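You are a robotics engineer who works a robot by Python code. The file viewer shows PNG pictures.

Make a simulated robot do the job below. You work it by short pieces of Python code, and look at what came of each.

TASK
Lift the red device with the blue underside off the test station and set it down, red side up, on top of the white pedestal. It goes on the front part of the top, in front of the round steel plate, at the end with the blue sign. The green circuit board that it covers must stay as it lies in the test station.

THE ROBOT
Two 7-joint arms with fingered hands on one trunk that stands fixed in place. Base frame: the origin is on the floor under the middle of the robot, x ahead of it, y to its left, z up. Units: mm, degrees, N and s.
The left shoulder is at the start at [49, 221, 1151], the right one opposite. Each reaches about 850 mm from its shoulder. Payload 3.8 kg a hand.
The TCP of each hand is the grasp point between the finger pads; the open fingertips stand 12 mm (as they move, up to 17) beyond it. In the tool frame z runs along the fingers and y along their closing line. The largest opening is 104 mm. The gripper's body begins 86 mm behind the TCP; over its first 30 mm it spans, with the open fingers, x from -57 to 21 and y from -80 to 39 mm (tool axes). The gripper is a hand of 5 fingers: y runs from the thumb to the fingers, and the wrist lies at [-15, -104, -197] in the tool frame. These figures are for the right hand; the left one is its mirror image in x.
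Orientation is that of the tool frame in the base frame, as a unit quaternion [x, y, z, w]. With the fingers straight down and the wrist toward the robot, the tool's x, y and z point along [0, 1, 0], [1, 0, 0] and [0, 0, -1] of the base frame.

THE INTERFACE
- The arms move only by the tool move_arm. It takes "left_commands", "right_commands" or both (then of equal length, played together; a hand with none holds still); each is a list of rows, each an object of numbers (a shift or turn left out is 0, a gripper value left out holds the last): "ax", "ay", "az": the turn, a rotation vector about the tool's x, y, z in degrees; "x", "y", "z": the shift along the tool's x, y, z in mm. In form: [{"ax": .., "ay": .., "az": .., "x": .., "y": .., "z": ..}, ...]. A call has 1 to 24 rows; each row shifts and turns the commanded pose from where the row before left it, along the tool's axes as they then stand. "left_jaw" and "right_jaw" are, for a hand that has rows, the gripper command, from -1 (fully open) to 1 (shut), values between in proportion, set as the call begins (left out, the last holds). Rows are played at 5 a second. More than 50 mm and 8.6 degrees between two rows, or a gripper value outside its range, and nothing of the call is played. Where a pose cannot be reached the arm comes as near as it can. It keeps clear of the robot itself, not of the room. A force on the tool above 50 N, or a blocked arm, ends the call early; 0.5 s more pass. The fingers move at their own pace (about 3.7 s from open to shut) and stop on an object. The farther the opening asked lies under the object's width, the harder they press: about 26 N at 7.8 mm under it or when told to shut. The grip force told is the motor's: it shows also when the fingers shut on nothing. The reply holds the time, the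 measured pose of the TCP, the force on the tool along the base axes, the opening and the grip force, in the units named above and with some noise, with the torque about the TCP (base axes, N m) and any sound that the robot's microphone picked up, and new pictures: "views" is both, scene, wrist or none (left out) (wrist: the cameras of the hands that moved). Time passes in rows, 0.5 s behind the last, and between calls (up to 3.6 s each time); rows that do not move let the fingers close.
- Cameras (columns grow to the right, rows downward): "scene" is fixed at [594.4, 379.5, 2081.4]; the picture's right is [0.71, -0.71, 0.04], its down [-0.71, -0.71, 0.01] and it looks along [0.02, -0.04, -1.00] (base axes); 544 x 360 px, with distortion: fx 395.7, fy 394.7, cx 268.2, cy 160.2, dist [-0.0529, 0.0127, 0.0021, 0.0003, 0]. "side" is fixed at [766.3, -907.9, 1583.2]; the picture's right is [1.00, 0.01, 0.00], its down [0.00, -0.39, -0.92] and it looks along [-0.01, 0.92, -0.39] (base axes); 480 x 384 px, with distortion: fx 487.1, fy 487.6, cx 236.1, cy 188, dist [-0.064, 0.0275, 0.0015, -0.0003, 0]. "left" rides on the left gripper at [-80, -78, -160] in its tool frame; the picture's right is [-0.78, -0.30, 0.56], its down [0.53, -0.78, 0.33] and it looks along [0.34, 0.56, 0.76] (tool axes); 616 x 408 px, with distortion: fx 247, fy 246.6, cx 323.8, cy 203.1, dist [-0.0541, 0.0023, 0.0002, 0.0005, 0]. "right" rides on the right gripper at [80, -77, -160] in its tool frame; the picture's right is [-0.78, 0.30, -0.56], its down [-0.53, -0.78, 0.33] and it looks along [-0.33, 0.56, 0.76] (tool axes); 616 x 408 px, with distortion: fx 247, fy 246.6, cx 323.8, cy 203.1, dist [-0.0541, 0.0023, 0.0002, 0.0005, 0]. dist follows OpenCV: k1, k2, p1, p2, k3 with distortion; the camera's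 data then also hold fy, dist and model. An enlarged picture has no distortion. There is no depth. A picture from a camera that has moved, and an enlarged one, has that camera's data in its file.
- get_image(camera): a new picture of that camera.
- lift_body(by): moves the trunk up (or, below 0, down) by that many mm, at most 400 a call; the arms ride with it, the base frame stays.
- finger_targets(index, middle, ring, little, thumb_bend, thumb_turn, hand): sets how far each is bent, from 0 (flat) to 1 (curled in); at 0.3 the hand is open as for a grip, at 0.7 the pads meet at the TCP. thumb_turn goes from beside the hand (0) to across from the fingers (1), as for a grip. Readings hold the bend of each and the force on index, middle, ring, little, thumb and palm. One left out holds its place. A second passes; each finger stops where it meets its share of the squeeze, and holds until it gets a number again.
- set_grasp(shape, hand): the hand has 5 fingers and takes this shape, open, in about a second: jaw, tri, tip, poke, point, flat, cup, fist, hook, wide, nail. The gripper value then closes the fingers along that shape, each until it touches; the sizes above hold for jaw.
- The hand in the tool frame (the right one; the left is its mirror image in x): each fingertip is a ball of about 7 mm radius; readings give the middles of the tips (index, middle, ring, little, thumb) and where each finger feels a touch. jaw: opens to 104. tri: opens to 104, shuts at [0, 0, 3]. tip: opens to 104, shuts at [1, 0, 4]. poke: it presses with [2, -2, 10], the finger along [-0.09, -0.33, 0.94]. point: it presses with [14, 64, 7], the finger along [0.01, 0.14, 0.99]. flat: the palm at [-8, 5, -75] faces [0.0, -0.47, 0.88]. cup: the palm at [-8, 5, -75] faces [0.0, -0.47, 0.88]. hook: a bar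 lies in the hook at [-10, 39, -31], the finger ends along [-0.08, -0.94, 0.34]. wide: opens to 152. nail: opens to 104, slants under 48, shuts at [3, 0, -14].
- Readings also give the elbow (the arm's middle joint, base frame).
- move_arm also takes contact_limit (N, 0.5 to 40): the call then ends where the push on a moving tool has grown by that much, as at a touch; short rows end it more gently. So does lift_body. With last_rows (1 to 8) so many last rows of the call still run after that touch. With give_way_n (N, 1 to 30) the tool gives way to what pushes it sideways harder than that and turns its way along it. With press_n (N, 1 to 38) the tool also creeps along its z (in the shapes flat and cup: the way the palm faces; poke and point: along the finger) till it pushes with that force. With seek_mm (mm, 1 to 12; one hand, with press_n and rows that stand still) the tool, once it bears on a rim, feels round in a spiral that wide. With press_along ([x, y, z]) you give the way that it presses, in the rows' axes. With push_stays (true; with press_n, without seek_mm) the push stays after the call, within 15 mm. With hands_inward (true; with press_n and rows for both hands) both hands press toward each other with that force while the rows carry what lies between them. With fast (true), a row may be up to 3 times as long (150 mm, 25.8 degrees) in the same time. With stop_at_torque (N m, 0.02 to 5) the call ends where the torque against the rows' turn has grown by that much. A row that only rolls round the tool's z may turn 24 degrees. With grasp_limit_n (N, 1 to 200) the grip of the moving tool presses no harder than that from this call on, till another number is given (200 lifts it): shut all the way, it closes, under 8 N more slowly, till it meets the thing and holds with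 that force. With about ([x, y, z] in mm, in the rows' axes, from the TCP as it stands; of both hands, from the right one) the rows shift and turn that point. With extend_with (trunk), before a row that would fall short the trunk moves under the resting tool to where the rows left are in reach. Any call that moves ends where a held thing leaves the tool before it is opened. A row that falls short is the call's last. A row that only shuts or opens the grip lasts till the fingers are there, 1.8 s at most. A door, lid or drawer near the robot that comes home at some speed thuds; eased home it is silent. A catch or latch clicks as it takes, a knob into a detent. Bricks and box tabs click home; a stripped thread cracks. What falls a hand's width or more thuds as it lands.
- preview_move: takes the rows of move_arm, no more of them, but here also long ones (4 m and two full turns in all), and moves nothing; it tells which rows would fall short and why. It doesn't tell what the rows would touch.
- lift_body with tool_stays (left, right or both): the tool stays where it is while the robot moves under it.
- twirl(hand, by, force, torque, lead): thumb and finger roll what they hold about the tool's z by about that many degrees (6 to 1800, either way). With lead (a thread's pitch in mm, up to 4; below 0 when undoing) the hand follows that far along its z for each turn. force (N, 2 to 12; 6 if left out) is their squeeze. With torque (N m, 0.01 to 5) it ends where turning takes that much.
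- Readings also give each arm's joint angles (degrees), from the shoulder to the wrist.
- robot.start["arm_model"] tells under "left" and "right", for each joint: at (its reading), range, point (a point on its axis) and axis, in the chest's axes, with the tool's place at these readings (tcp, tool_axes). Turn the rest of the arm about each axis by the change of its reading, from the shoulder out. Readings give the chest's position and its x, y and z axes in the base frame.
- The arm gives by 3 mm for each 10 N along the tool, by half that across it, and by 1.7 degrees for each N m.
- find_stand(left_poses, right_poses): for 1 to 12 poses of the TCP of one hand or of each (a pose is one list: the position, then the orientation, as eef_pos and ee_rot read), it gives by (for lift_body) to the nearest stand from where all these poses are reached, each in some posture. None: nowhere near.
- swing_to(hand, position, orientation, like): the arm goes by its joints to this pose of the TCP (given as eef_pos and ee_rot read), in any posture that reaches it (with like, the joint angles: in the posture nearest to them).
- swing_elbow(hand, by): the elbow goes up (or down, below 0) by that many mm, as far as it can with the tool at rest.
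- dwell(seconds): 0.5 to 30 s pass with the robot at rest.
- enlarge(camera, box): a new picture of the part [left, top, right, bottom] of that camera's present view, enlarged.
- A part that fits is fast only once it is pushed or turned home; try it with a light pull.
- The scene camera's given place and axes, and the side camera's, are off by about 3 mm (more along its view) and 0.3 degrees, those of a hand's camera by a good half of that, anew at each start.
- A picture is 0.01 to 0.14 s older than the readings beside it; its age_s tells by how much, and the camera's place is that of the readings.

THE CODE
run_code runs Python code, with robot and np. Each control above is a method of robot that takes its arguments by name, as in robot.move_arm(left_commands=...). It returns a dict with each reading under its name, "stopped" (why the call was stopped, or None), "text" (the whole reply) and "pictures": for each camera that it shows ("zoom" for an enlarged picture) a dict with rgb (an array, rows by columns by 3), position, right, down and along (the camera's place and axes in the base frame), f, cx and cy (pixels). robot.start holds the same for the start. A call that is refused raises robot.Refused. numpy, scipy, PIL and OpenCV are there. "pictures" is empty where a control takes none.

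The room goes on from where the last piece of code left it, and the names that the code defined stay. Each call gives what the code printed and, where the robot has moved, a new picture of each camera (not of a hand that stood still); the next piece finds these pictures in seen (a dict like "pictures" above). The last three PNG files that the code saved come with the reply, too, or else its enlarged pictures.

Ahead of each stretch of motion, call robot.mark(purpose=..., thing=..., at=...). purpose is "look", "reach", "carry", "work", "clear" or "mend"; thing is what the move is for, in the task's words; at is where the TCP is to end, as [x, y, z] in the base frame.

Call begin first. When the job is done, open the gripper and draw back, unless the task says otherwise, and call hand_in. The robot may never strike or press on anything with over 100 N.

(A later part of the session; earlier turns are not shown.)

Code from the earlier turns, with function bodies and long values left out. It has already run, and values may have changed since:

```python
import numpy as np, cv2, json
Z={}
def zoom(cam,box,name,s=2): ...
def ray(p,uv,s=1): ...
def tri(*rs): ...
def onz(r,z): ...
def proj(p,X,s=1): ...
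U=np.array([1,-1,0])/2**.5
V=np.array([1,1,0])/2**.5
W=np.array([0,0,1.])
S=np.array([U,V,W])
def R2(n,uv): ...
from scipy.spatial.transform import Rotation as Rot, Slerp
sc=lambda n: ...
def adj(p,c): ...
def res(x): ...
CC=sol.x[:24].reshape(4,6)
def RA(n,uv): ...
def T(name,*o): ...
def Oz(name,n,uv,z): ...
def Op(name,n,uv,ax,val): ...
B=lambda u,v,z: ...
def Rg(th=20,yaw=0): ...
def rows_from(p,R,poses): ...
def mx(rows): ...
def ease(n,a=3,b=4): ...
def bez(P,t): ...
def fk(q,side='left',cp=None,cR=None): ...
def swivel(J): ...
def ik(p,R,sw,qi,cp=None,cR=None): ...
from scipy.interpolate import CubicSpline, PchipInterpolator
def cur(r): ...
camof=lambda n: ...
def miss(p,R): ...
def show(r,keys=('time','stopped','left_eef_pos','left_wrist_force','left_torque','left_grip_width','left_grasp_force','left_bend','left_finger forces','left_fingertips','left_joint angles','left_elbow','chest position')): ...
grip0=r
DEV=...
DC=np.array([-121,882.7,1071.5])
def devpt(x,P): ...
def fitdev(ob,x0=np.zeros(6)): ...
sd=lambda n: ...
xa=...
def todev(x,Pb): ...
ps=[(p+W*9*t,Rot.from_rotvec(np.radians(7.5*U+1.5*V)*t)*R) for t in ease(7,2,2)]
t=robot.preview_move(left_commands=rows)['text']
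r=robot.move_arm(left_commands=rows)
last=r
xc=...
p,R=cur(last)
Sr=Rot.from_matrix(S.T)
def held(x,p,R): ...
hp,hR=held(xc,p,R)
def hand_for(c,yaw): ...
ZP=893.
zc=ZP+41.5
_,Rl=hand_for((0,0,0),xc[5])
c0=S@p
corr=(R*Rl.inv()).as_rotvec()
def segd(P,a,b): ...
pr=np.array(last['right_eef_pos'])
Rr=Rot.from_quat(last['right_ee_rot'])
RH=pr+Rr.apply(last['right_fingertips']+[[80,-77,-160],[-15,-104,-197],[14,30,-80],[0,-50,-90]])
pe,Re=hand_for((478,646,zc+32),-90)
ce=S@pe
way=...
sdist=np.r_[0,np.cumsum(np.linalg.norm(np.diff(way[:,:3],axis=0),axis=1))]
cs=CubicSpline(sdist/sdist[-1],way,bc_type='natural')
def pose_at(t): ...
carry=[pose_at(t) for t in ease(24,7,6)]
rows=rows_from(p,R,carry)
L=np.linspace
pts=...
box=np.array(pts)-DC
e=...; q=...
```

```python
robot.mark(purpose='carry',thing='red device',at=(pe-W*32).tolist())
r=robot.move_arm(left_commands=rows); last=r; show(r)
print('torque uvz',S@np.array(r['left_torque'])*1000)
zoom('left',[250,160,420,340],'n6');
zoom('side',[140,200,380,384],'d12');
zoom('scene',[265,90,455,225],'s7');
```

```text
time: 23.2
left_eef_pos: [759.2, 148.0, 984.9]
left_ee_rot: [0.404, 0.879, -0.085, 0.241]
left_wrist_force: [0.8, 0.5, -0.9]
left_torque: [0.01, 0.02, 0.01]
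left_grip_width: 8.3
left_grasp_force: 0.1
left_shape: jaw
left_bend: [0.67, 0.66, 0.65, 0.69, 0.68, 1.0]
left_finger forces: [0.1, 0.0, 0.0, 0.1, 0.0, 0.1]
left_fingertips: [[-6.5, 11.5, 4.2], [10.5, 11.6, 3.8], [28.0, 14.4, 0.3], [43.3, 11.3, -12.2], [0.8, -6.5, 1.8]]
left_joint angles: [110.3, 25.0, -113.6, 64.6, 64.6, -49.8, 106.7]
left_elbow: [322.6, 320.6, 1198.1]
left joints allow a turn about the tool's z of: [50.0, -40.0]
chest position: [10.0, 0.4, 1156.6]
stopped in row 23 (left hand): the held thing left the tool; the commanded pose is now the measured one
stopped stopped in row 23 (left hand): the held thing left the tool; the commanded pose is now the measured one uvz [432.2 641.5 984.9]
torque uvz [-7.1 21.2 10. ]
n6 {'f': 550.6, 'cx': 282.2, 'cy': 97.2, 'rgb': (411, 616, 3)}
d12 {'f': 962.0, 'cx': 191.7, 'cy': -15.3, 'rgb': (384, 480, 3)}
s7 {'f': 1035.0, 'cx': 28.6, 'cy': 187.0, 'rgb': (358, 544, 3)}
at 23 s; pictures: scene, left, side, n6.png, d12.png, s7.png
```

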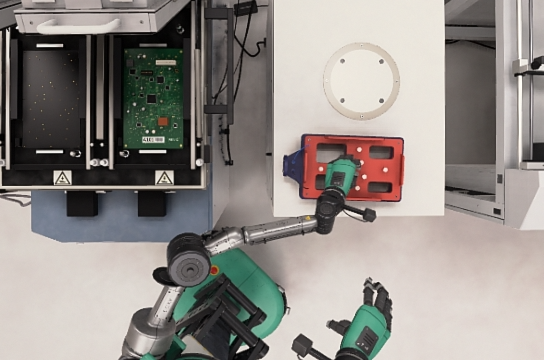

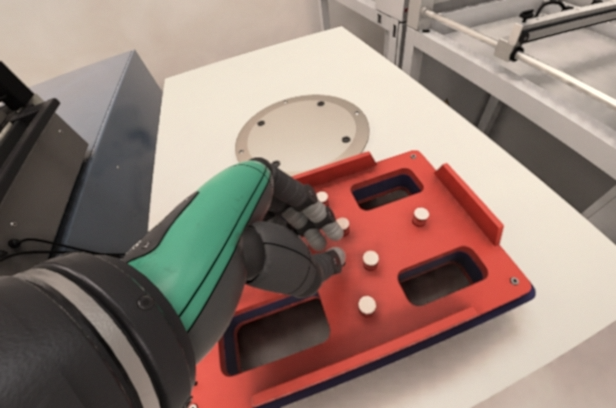

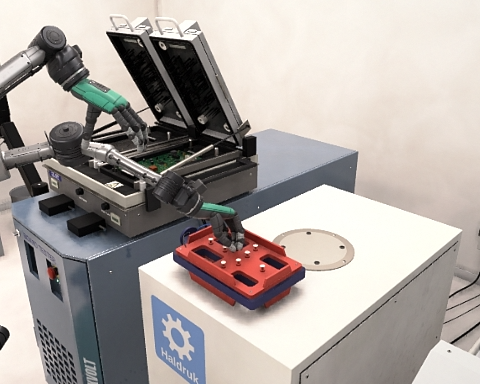

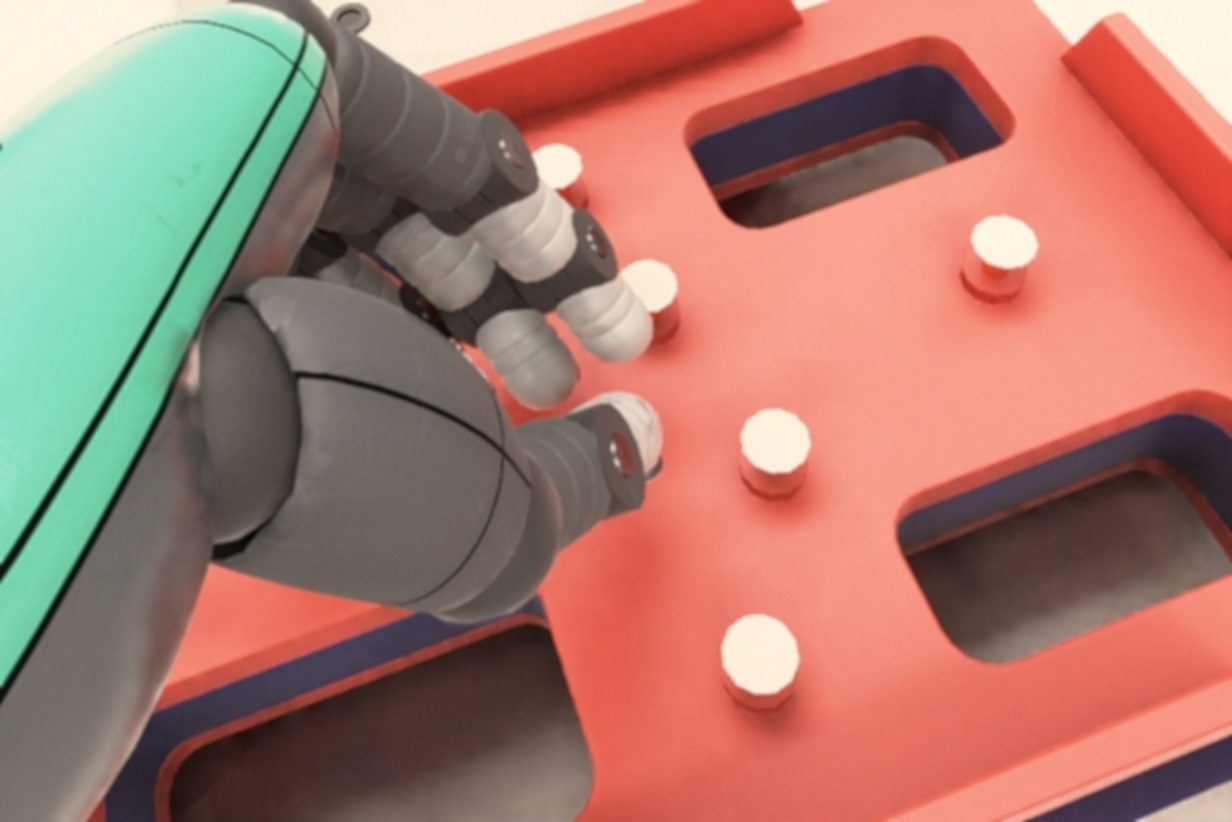

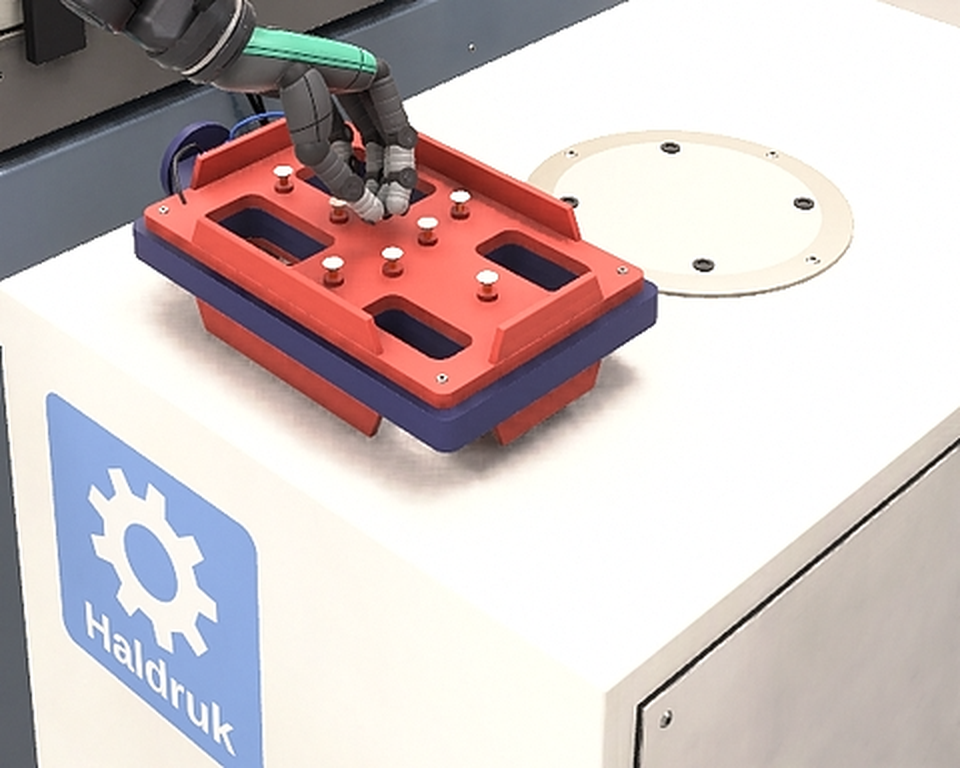

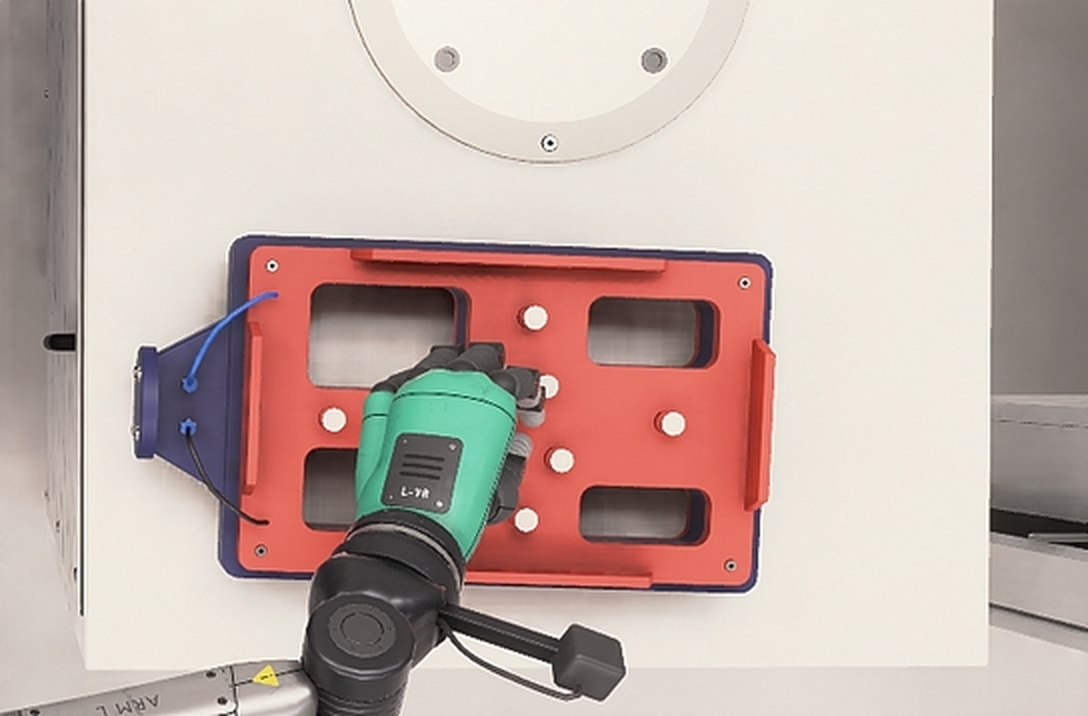

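```python
print([k for k in last if 'sound' in k.lower()], 'thud' in last['text'])
sn=lambda n: adj(Z[n],CC[0])
ob=[(sn('s7'),2,k,uv) for k,uv in dict(sNL=(272,266),sNR=(261,551),sFL=(744,283),sFR=(730,565),c1=(333,419),cL=(535,317),cMR=(561,460),cR=(525,519),cF=(673,423)).items()]+[(sd('d12'),2,k,uv) for k,uv in dict(sNR=(163,210),sFR=(442,378),sFL=(622,269),cF=(487,276),cR=(332,263),cL=(460,196)).items()]
xf,e=fitdev(ob,np.array([560,-235,-137,0,0,-90.])); print(xf,e,'centre',DC+xf[:3],'tilt',np.degrees(np.arccos(Rot.from_rotvec(np.radians(xf[3:])).apply(W)[2])))
for P in [(-215,733,1071),(-27,733,1071),(-215,1032,1071),(-27,1032,1071),(-121,683,1071)]: print(devpt(xf,P))
p,R=cur(last)
for t in last['left_fingertips']:
    X=S@(p+R.apply(t)); print(X,min((round(np.linalg.norm(X-devpt(xf,DEV[k])),1),k) for k in DEV))
zoom('scene',[100,100,190,160],'s8');
zoom('scene',[85,5,215,185],'s9');
```

```text
[] False
[ 552.9 -233.5 -134.2    1.9    1.6  -91.8] 1.4553315162305864 centre [431.9 649.2 937.3] tilt 2.2626945382786485
[285.2 747.8 940. ]
[279.3 560.  932.6]
[584.  738.5 940.9]
[578.2 550.7 933.5]
[232.3 655.5 936.2]
[440.6 652.5 985. ] (np.float64(20.0), 'cML')
[425.7 653.9 977. ] (np.float64(28.6), 'cML')
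[409.  658.  971.5] (np.float64(22.0), 'c2')
[389.3 656.  974.7] (np.float64(11.7), 'c2')
[432.  635.1 982.6] (np.float64(32.2), 'cMR')
s8 {'f': 2327.6, 'cx': 1002.9, 'cy': 360.0, 'rgb': (358, 544, 3)}
s9 {'f': 770.4, 'cx': 505.9, 'cy': 309.7, 'rgb': (358, 544, 3)}
at 23 s; pictures: s8.png, s9.png
```

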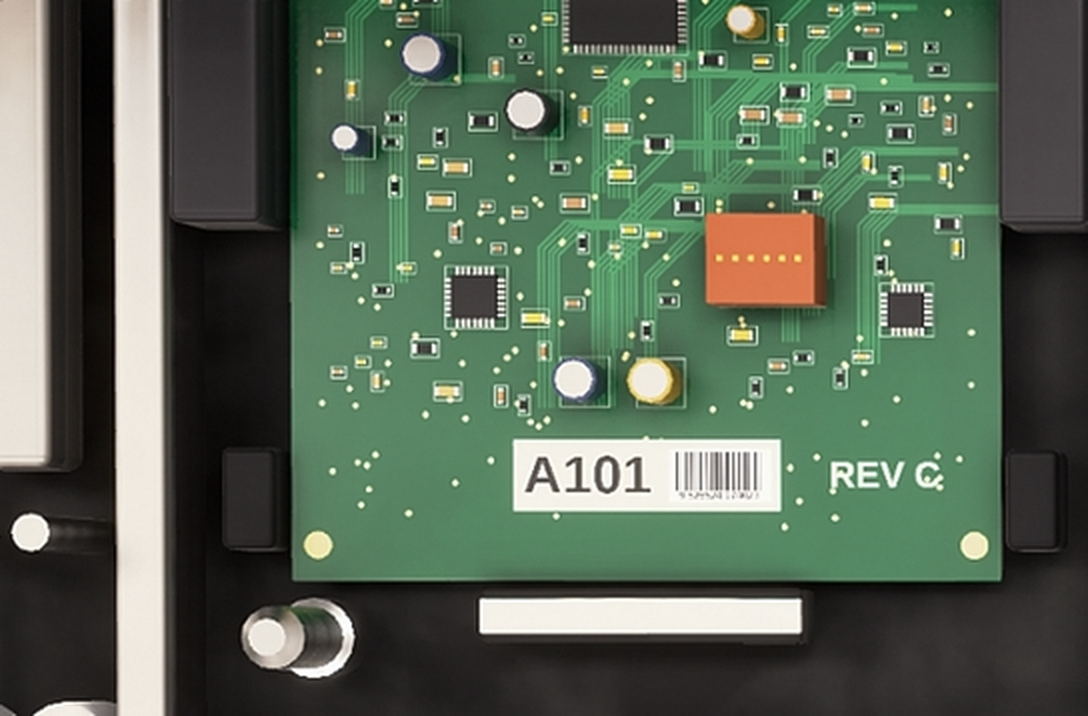

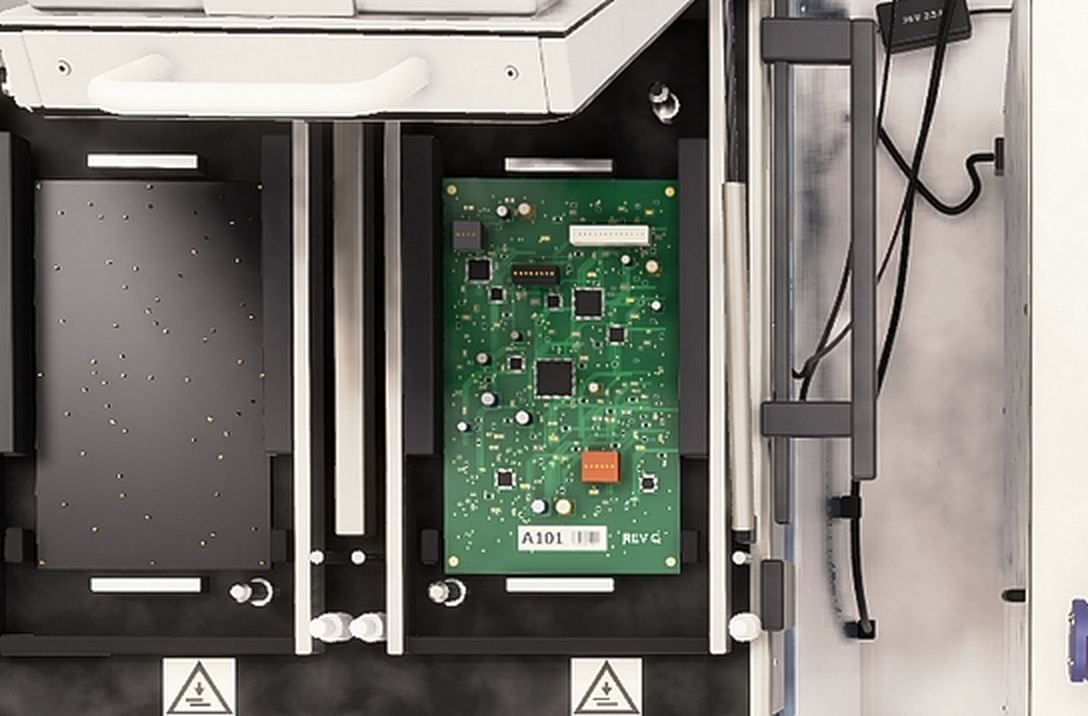

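```python
zoom('side',[140,200,380,384],'d13');
zoom('scene',[265,90,455,225],'s10');
zoom('side',[165,215,315,325],'d14');
```

```text
d13 {'f': 962.0, 'cx': 191.7, 'cy': -15.3, 'rgb': (384, 480, 3)}
s10 {'f': 1035.0, 'cx': 28.6, 'cy': 187.0, 'rgb': (358, 544, 3)}
d14 {'f': 1550.2, 'cx': 227.4, 'cy': -69.9, 'rgb': (384, 480, 3)}
at 23 s; pictures: d13.png, s10.png, d14.png
```

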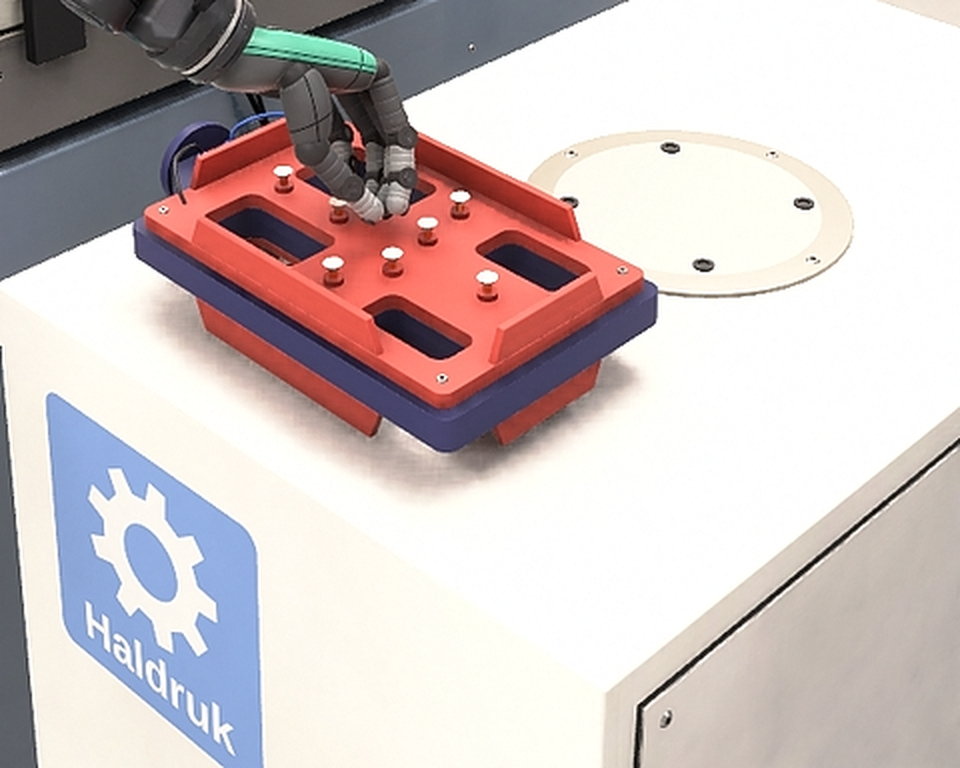

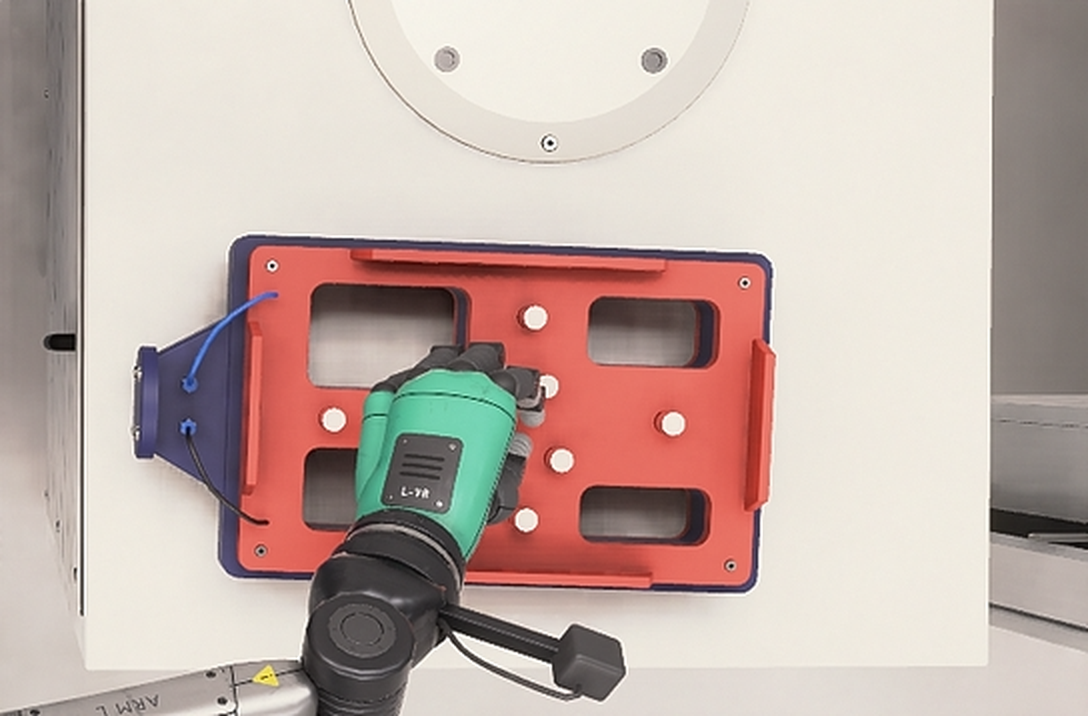

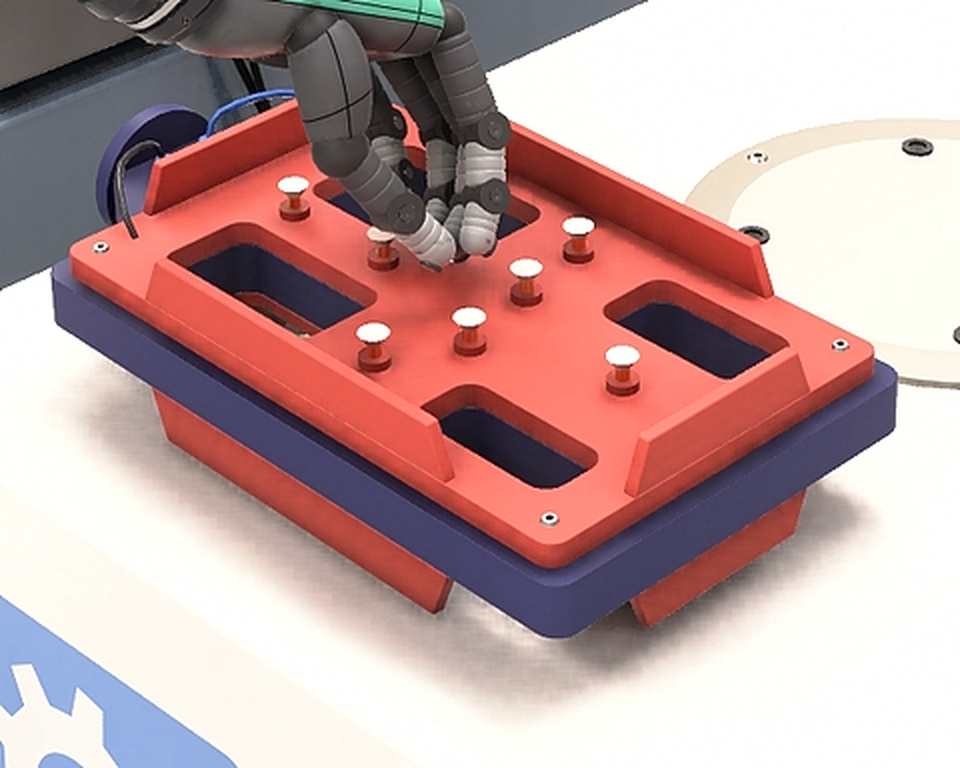

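```python
r=robot.dwell(seconds=1.0); last=r; show(r)
zoom('side',[140,200,380,384],'d15');
zoom('scene',[265,90,455,225],'s11');
```

```text
time: 24.3
left_eef_pos: [758.3, 147.1, 984.6]
left_ee_rot: [0.403, 0.879, -0.083, 0.242]
left_wrist_force: [0.5, 0.5, -0.3]
left_mean force: [1.08, 0.98, -0.11]
left_torque: [0.03, -0.01, -0.04]
left_grip_width: 0.2
left_grasp_force: 3.0
left_shape: jaw
left_bend: [0.7, 0.71, 0.71, 0.7, 0.7, 1.0]
left_finger forces: [0.1, 0.0, 0.0, 1.3, 0.1, 0.1]
left_fingertips: [[-7.3, 5.6, 4.3], [10.5, 3.6, 3.1], [27.6, 4.2, -0.1], [42.1, 8.3, -12.7], [1.4, -3.1, 2.3]]
left_touch: [-, -, -, [46.5, 7.9, -4.3], -]
left_joint angles: [110.3, 25.1, -113.6, 64.7, 64.4, -49.7, 106.8]
left_elbow: [319.5, 321.3, 1195.2]
chest position: [9.5, 0.7, 1156.6]
stopped None uvz [432.2 640.2 984.6]
d15 {'f': 962.0, 'cx': 191.7, 'cy': -15.3, 'rgb': (384, 480, 3)}
s11 {'f': 1035.0, 'cx': 28.6, 'cy': 187.0, 'rgb': (358, 544, 3)}
at 24 s; pictures: scene, left, side, d15.png, s11.png
```

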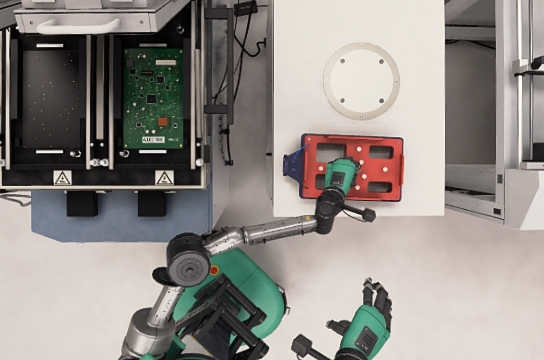

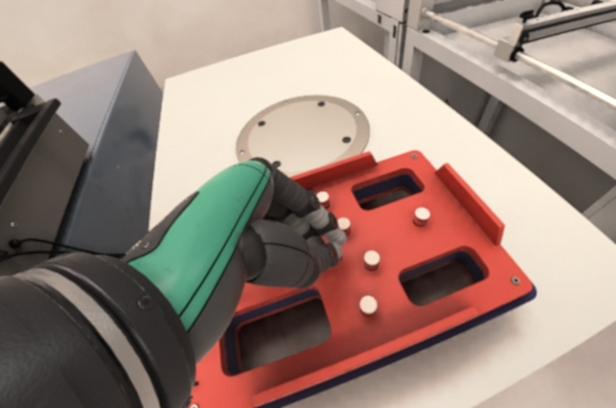

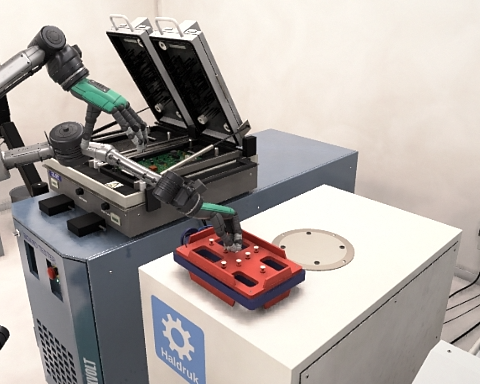

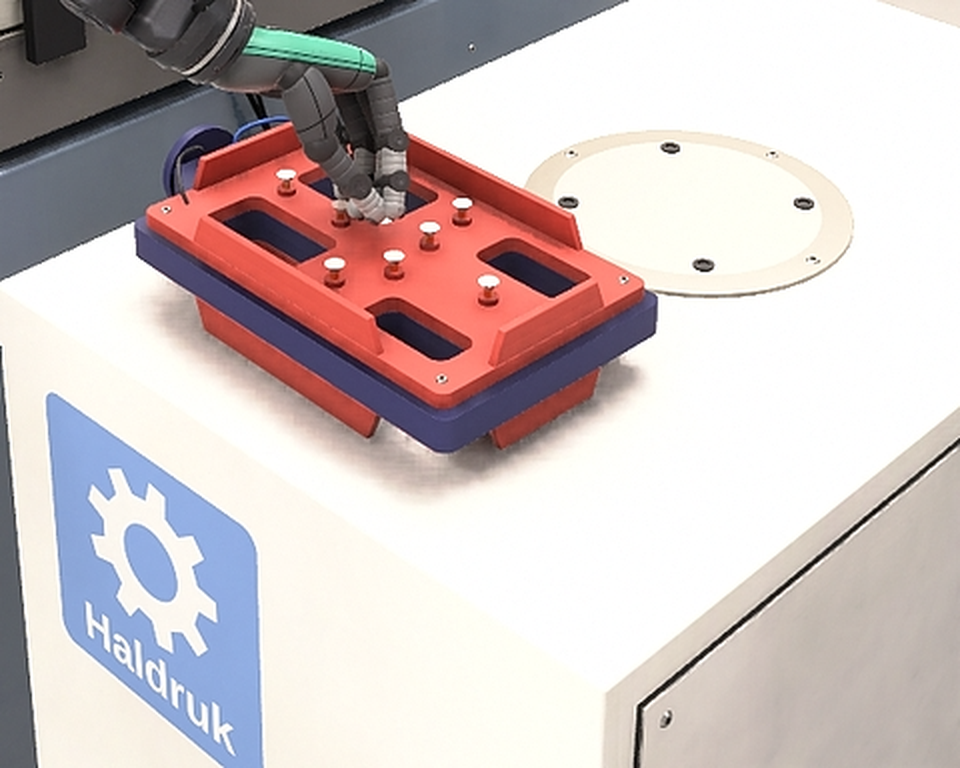

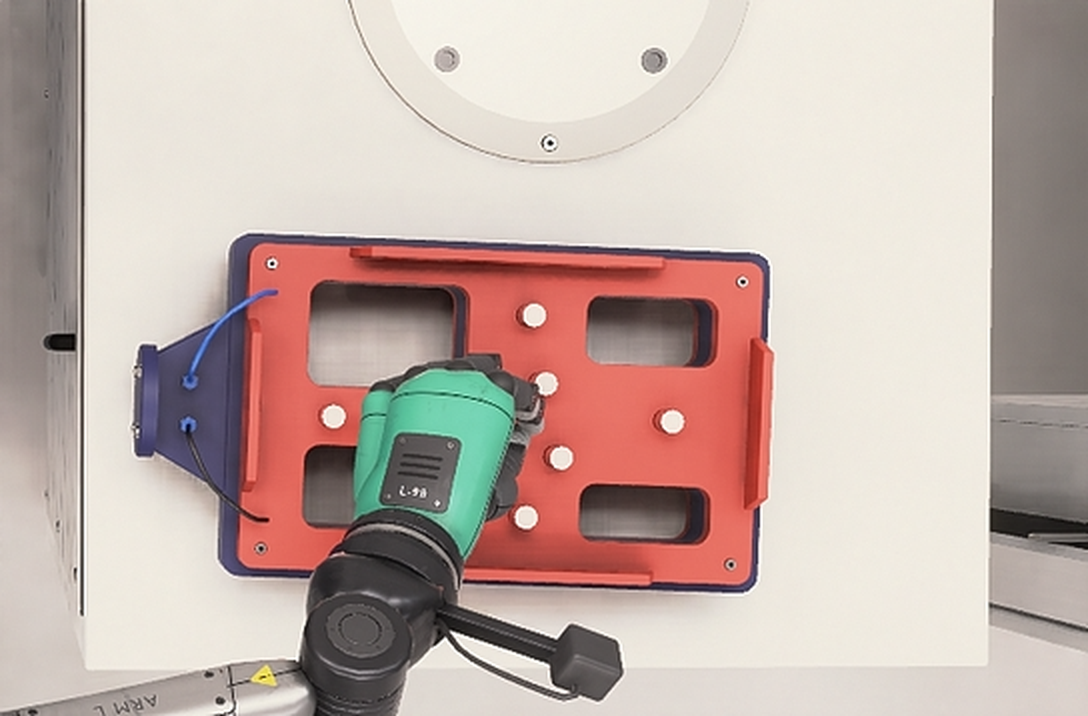

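```python
ob=[(sn('s11') if False else adj(Z['s11'],CC[0]),2,k,uv) for k,uv in dict(sNL=(272,263),sNR=(261,548),sFL=(742,282),sFR=(730,565),c1=(333,416),cL=(534,315),cMR=(560,457),cR=(525,517),cF=(672,421)).items()]+[(sd('d15'),2,k,uv) for k,uv in dict(sNR=(166,209),sFR=(441,379),sFL=(624,279),cF=(488,281),cR=(334,264),cL=(462,204)).items()]
xf,e=fitdev(ob,xf); print(xf,e,DC+xf[:3])
xh,e=fitdev([(seen['left'],1,k,uv) for k,uv in dict(sFR=(515,280),sFL=(414,156),cF=(422,213),cL=(323,197),cMR=(372,258),cR=(368,304)).items()],xf); print(xh,e,DC+xh[:3])
Rg2=Rg(20,xf[5]); g2=S.T@devpt(xf,(-116.7,845,1071)); pre2=g2+W*64-U*4
print(S@g2)
p,R=cur(last); s2=Slerp([0,1],Rot.concatenate([R,Rg2]))
ps=[(bez([p,p+W*18+V*4,pre2+W*6,pre2],t),s2(t)) for t in ease(9,2,2)]
rows=rows_from(p,R,ps); t=robot.preview_move(left_commands=rows_from(p,R,ps+[(g2,Rg2),(B(440,642,935),Re)]))['text']; assert t.startswith('every'),t
robot.mark(purpose='mend',thing='red device',at=g2.tolist())
r=robot.move_arm(left_commands=rows,left_jaw=1-2*52/104); last=r; show(r)
zoom('left',[250,140,430,340],'n7');
```

```text
[ 553.4 -233.5 -137.7    0.1   -0.1  -92.2] 0.878629021095918 [432.4 649.2 933.8]
[ 558.  -231.9 -141.1    1.1   -0.7  -92.2] 0.470586264608869 [437.  650.8 930.4]
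[394.5 646.3 933.2]
time: 27.0
left_eef_pos: [734.2, 181.4, 995.9]
left_ee_rot: [0.394, 0.902, -0.071, 0.16]
left_wrist_force: [-0.1, -0.1, 0.6]
left_torque: [0.0, 0.0, 0.01]
left_grip_width: 51.7
left_grasp_force: 0.0
left_shape: jaw
left_bend: [0.5, 0.5, 0.5, 0.5, 0.5, 1.0]
left_finger forces: [0.0, 0.0, 0.1, 0.0, 0.0, 0.0]
left_fingertips: [[-6.5, 31.7, 4.1], [10.6, 33.0, 4.2], [28.0, 34.0, -0.6], [42.8, 36.3, -11.5], [-0.4, -34.5, 3.2]]
left_joint angles: [112.8, 27.0, -112.2, 64.7, 71.7, -59.8, 96.2]
left_elbow: [315.9, 329.9, 1209.1]
left joints allow a turn about the tool's z of: [50.0, -40.0]
chest position: [9.3, -0.2, 1156.2]
stopped None uvz [390.9 647.4 995.9]
n7 {'f': 494.7, 'cx': 274.3, 'cy': 128.4, 'rgb': (411, 616, 3)}
at 27 s; pictures: scene, left, side, n7.png
```

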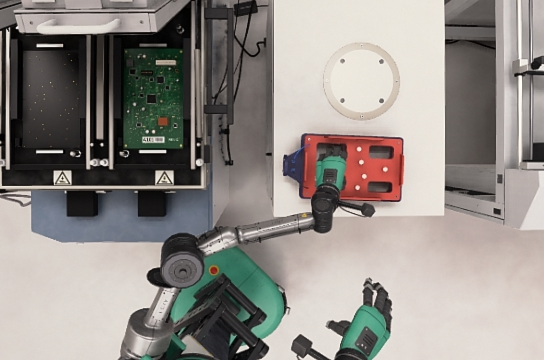

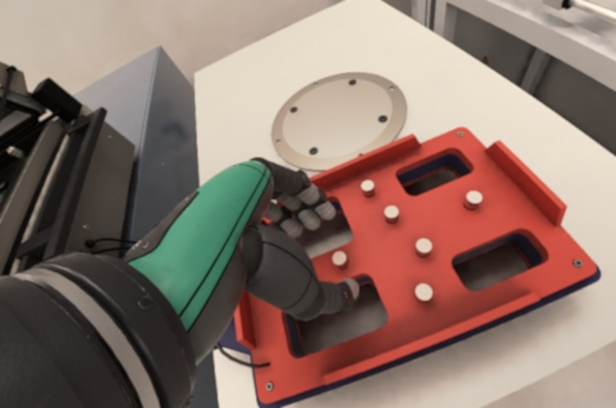

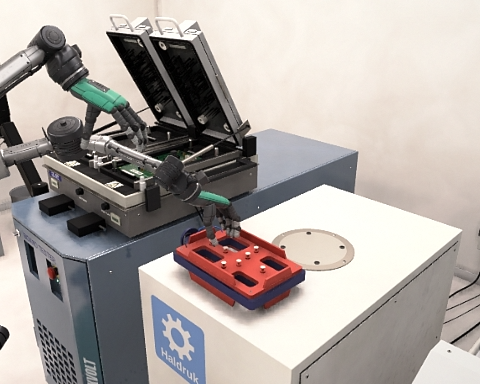

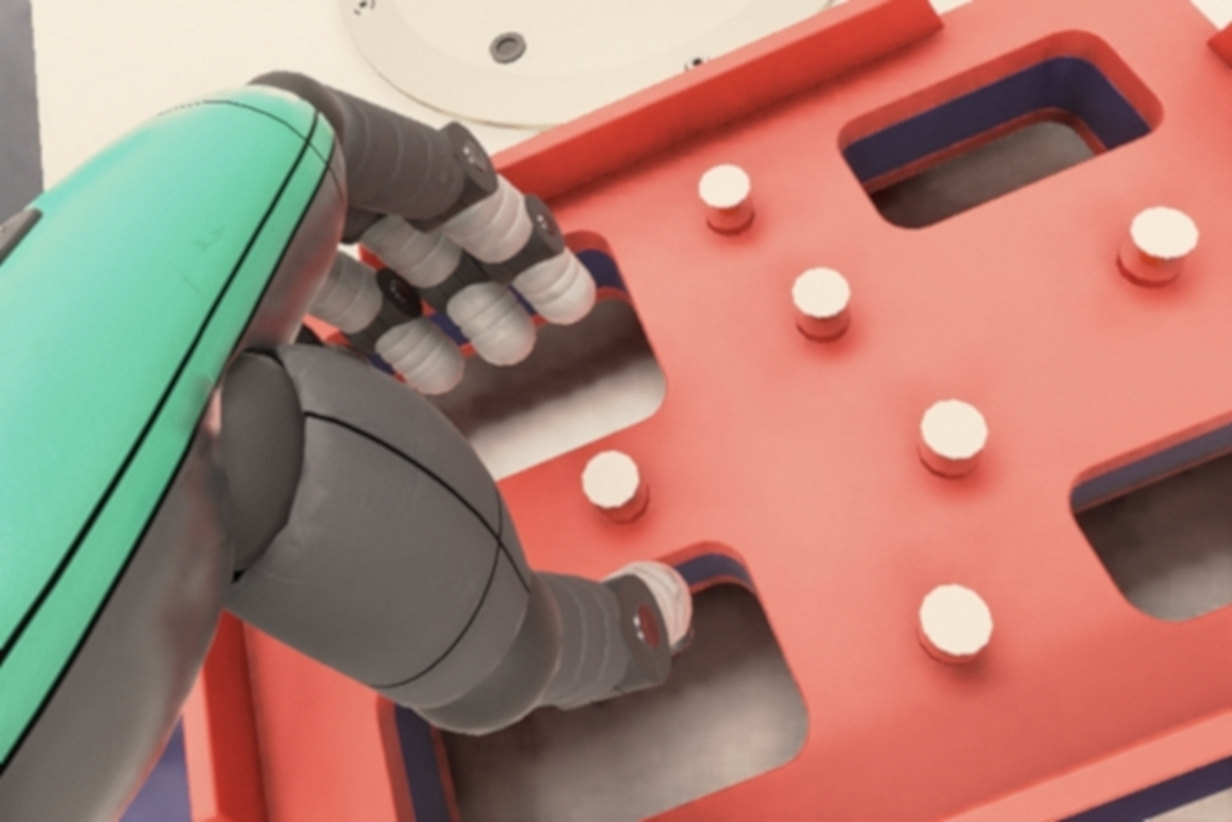

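```python
xh,e=fitdev([(seen['left'],1,k,uv) for k,uv in dict(sFR=(578,263),sFL=(460,133),sNR=(269,386)).items()]+[(Z['n7'],2,k,uv) for k,uv in dict(c2=(611,478),cL=(724,186),cML=(821,293),cMR=(953,429),cR=(955,620),cF=(1164,231)).items()],xf); print(xh,e,DC+xh[:3])
print('first grip in device frame',todev(xa,cur(grip0)[0]))
g2=S.T@devpt(xh,(-116.5,845,1071)); print(S@g2)
assert np.linalg.norm(S@g2-[396,647,932])<6
p,R=cur(last)
r=robot.move_arm(left_commands=rows_from(p,R,[(p+(g2-p)*t,R) for t in ease(8,1,2)]),contact_limit=8); last=r; show(r)
if r['stopped'] is None and max(r['left_finger forces'])<2:
    r=robot.move_arm(left_commands=[dict(x=0)]*6,left_jaw=1); last=r; show(r); grip1=r
zoom('left',[250,160,420,340],'n8');
```

```text
[ 555.1 -232.1 -138.9    0.8   -0.2  -92.2] 1.365711554708355 [434.1 650.6 932.6]
first grip in device frame [-116.4  845.4 1074.8]
[396.3 647.6 931.6]
time: 30.1
left_eef_pos: [737.8, 177.5, 932.0]
left_ee_rot: [0.394, 0.902, -0.071, 0.161]
left_wrist_force: [0.3, -0.5, 0.5]
left_torque: [0.01, -0.02, 0.02]
left_grip_width: 51.7
left_grasp_force: 0.2
left_shape: jaw
left_bend: [0.5, 0.5, 0.5, 0.5, 0.5, 1.0]
left_finger forces: [0.1, 0.1, 0.0, 0.1, 0.0, 0.0]
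left_fingertips: [[-6.5, 31.7, 4.1], [10.6, 33.0, 4.2], [28.0, 34.0, -0.6], [42.8, 36.3, -11.5], [-0.4, -34.5, 3.2]]
left_joint angles: [107.1, 25.1, -114.7, 62.7, 67.9, -54.6, 100.7]
left_elbow: [322.8, 321.4, 1182.2]
left joints allow a turn about the tool's z of: [50.0, -40.0]
chest position: [9.3, -0.3, 1156.9]
stopped None uvz [396.2 647.2 932. ]
time: 32.4
left_eef_pos: [739.3, 177.6, 932.6]
left_ee_rot: [0.397, 0.901, -0.071, 0.16]
left_wrist_force: [0.5, 1.6, 0.4]
left_mean force: [0.71, 1.05, 0.36]
left_torque: [0.07, -0.06, -0.15]
left_grip_width: 22.3
left_grasp_force: 25.9
left_shape: jaw
left_bend: [0.6, 0.6, 0.6, 0.62, 0.59, 1.0]
left_finger forces: [13.6, 6.5, 3.7, 2.8, 25.3, 0.0]
left_fingertips: [[-7.0, 20.1, 4.2], [11.0, 19.9, 4.3], [26.4, 19.4, -0.2], [43.5, 19.2, -12.4], [-1.1, -21.0, 3.4]]
left_touch: [[-5.9, 15.9, 4.7], [11.5, 15.2, 3.2], [26.8, 14.8, -0.2], [42.8, 14.7, -12.6], [-0.9, -17.5, 3.0]]
left_joint angles: [107.1, 25.3, -114.7, 62.8, 67.8, -54.3, 100.4]
left_elbow: [322.8, 321.4, 1182.2]
left joints allow a turn about the tool's z of: [50.0, -40.0]
chest position: [9.2, -0.0, 1156.9]
stopped None uvz [397.2 648.3 932.6]
n8 {'f': 550.6, 'cx': 282.2, 'cy': 97.2, 'rgb': (411, 616, 3)}
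at 32 s; pictures: scene, left, side, n8.png
```

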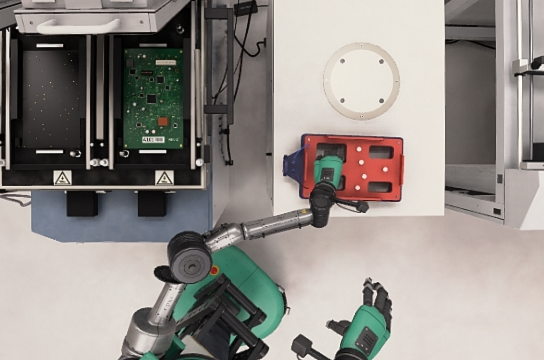

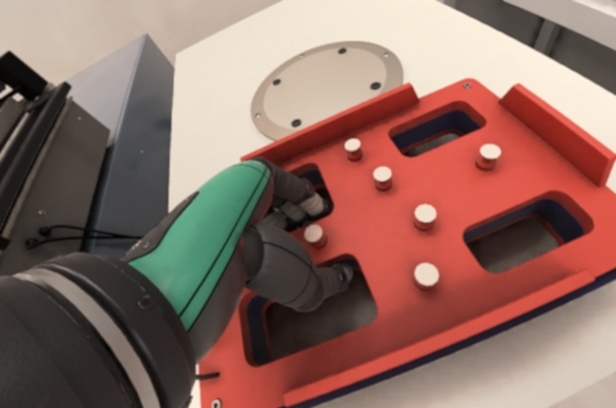

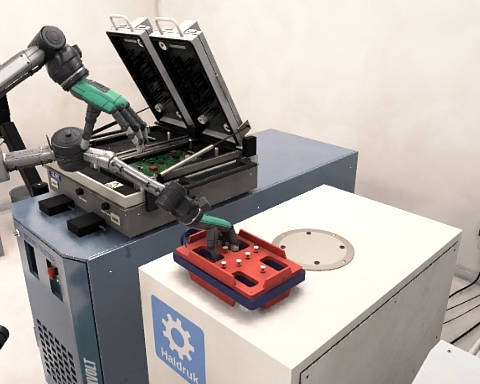

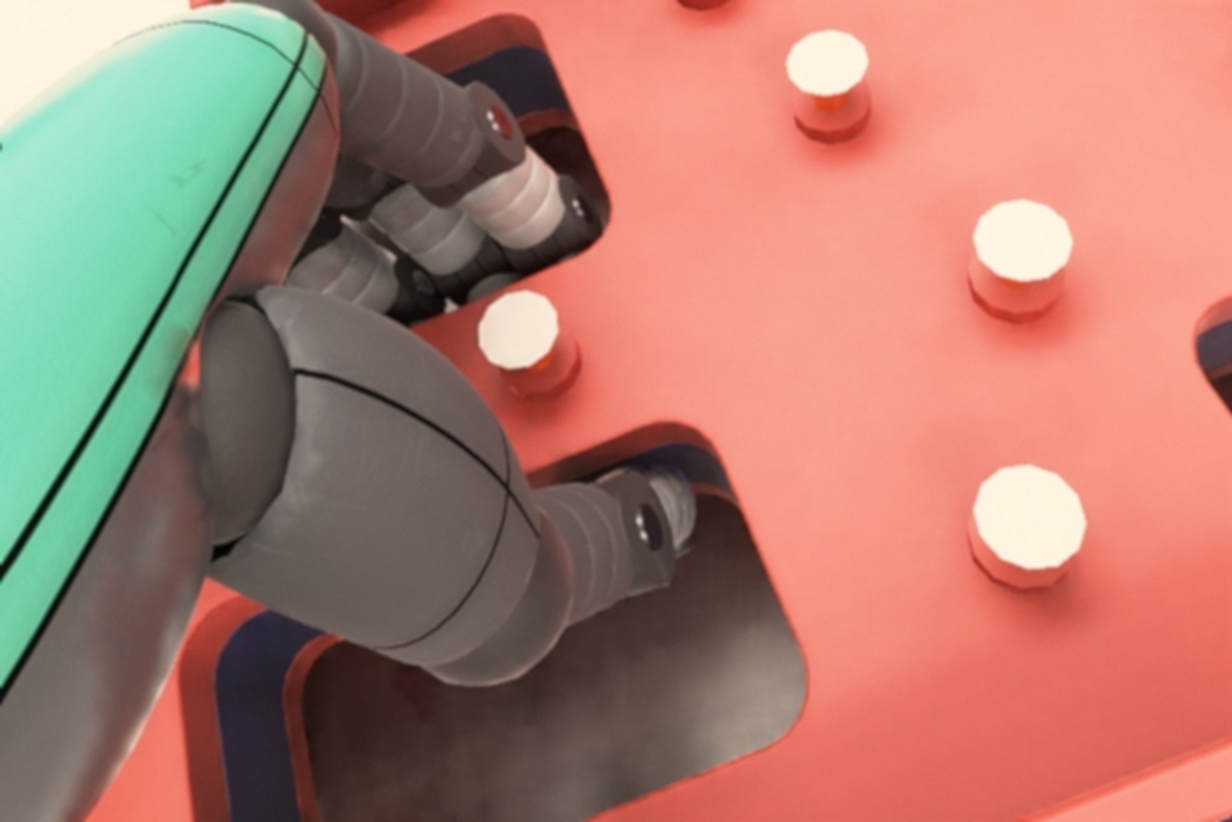

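```python
p,R=cur(last); Yw=Rot.from_euler('z',xf[5],degrees=True); dU,dV=Yw.apply(U),Yw.apply(V)
rv=np.radians(9.5*dU+2.3*dV-1.8*W)
robot.mark(purpose='mend',thing='red device',at=(p+U*44-V*5+W*4).tolist())
n=18; ps=[]
ss=lambda x: (lambda y:y*y*(3-2*y))(np.clip(x,0,1))
for i in range(1,n+1):
    a=ss(i/9); b=ss((i-6)/12); c=ss((i-13)/5)
    ps.append((p+W*(21*a-5*c)+(U*44-V*5)*b,Rot.from_rotvec(rv*ss(i/7))*R))
rows=rows_from(p,R,ps); t=robot.preview_move(left_commands=rows)['text']; assert t.startswith('every'),t
r=robot.move_arm(left_commands=rows); last=r; show(r)
zoom('left',[250,160,420,340],'n9');
zoom('side',[140,200,380,384],'d16');
zoom('scene',[265,90,455,225],'s12');
```

```text
time: 37.1
left_eef_pos: [766.6, 143.0, 946.7]
left_ee_rot: [0.406, 0.878, -0.087, 0.238]
left_wrist_force: [-0.2, -0.4, -8.5]
left_torque: [0.18, 0.18, 0.0]
left_grip_width: 21.4
left_grasp_force: 26.1
left_shape: jaw
left_bend: [0.6, 0.61, 0.62, 0.64, 0.6, 1.0]
left_finger forces: [12.9, 6.2, 2.8, 2.9, 24.0, 0.0]
left_fingertips: [[-7.0, 20.1, 4.2], [11.0, 19.9, 4.3], [27.9, 18.8, 0.1], [42.4, 17.8, -12.4], [-1.1, -21.0, 3.4]]
left_touch: [[-6.0, 15.6, 4.2], [11.0, 14.9, 3.4], [27.4, 13.1, 0.1], [55.5, 27.9, -51.0], [0.3, -17.3, 3.1]]
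left_joint angles: [105.9, 22.7, -113.6, 60.4, 63.1, -46.9, 107.0]
left_elbow: [329.2, 313.3, 1180.1]
left joints allow a turn about the tool's z of: [90.0, -40.0]
chest position: [12.0, 1.1, 1157.0]
stopped None uvz [441.  643.2 946.7]
n9 {'f': 550.6, 'cx': 282.2, 'cy': 97.2, 'rgb': (411, 616, 3)}
d16 {'f': 962.0, 'cx': 191.7, 'cy': -15.3, 'rgb': (384, 480, 3)}
s12 {'f': 1035.0, 'cx': 28.6, 'cy': 187.0, 'rgb': (358, 544, 3)}
at 37 s; pictures: scene, left, side, n9.png, d16.png, s12.png
```

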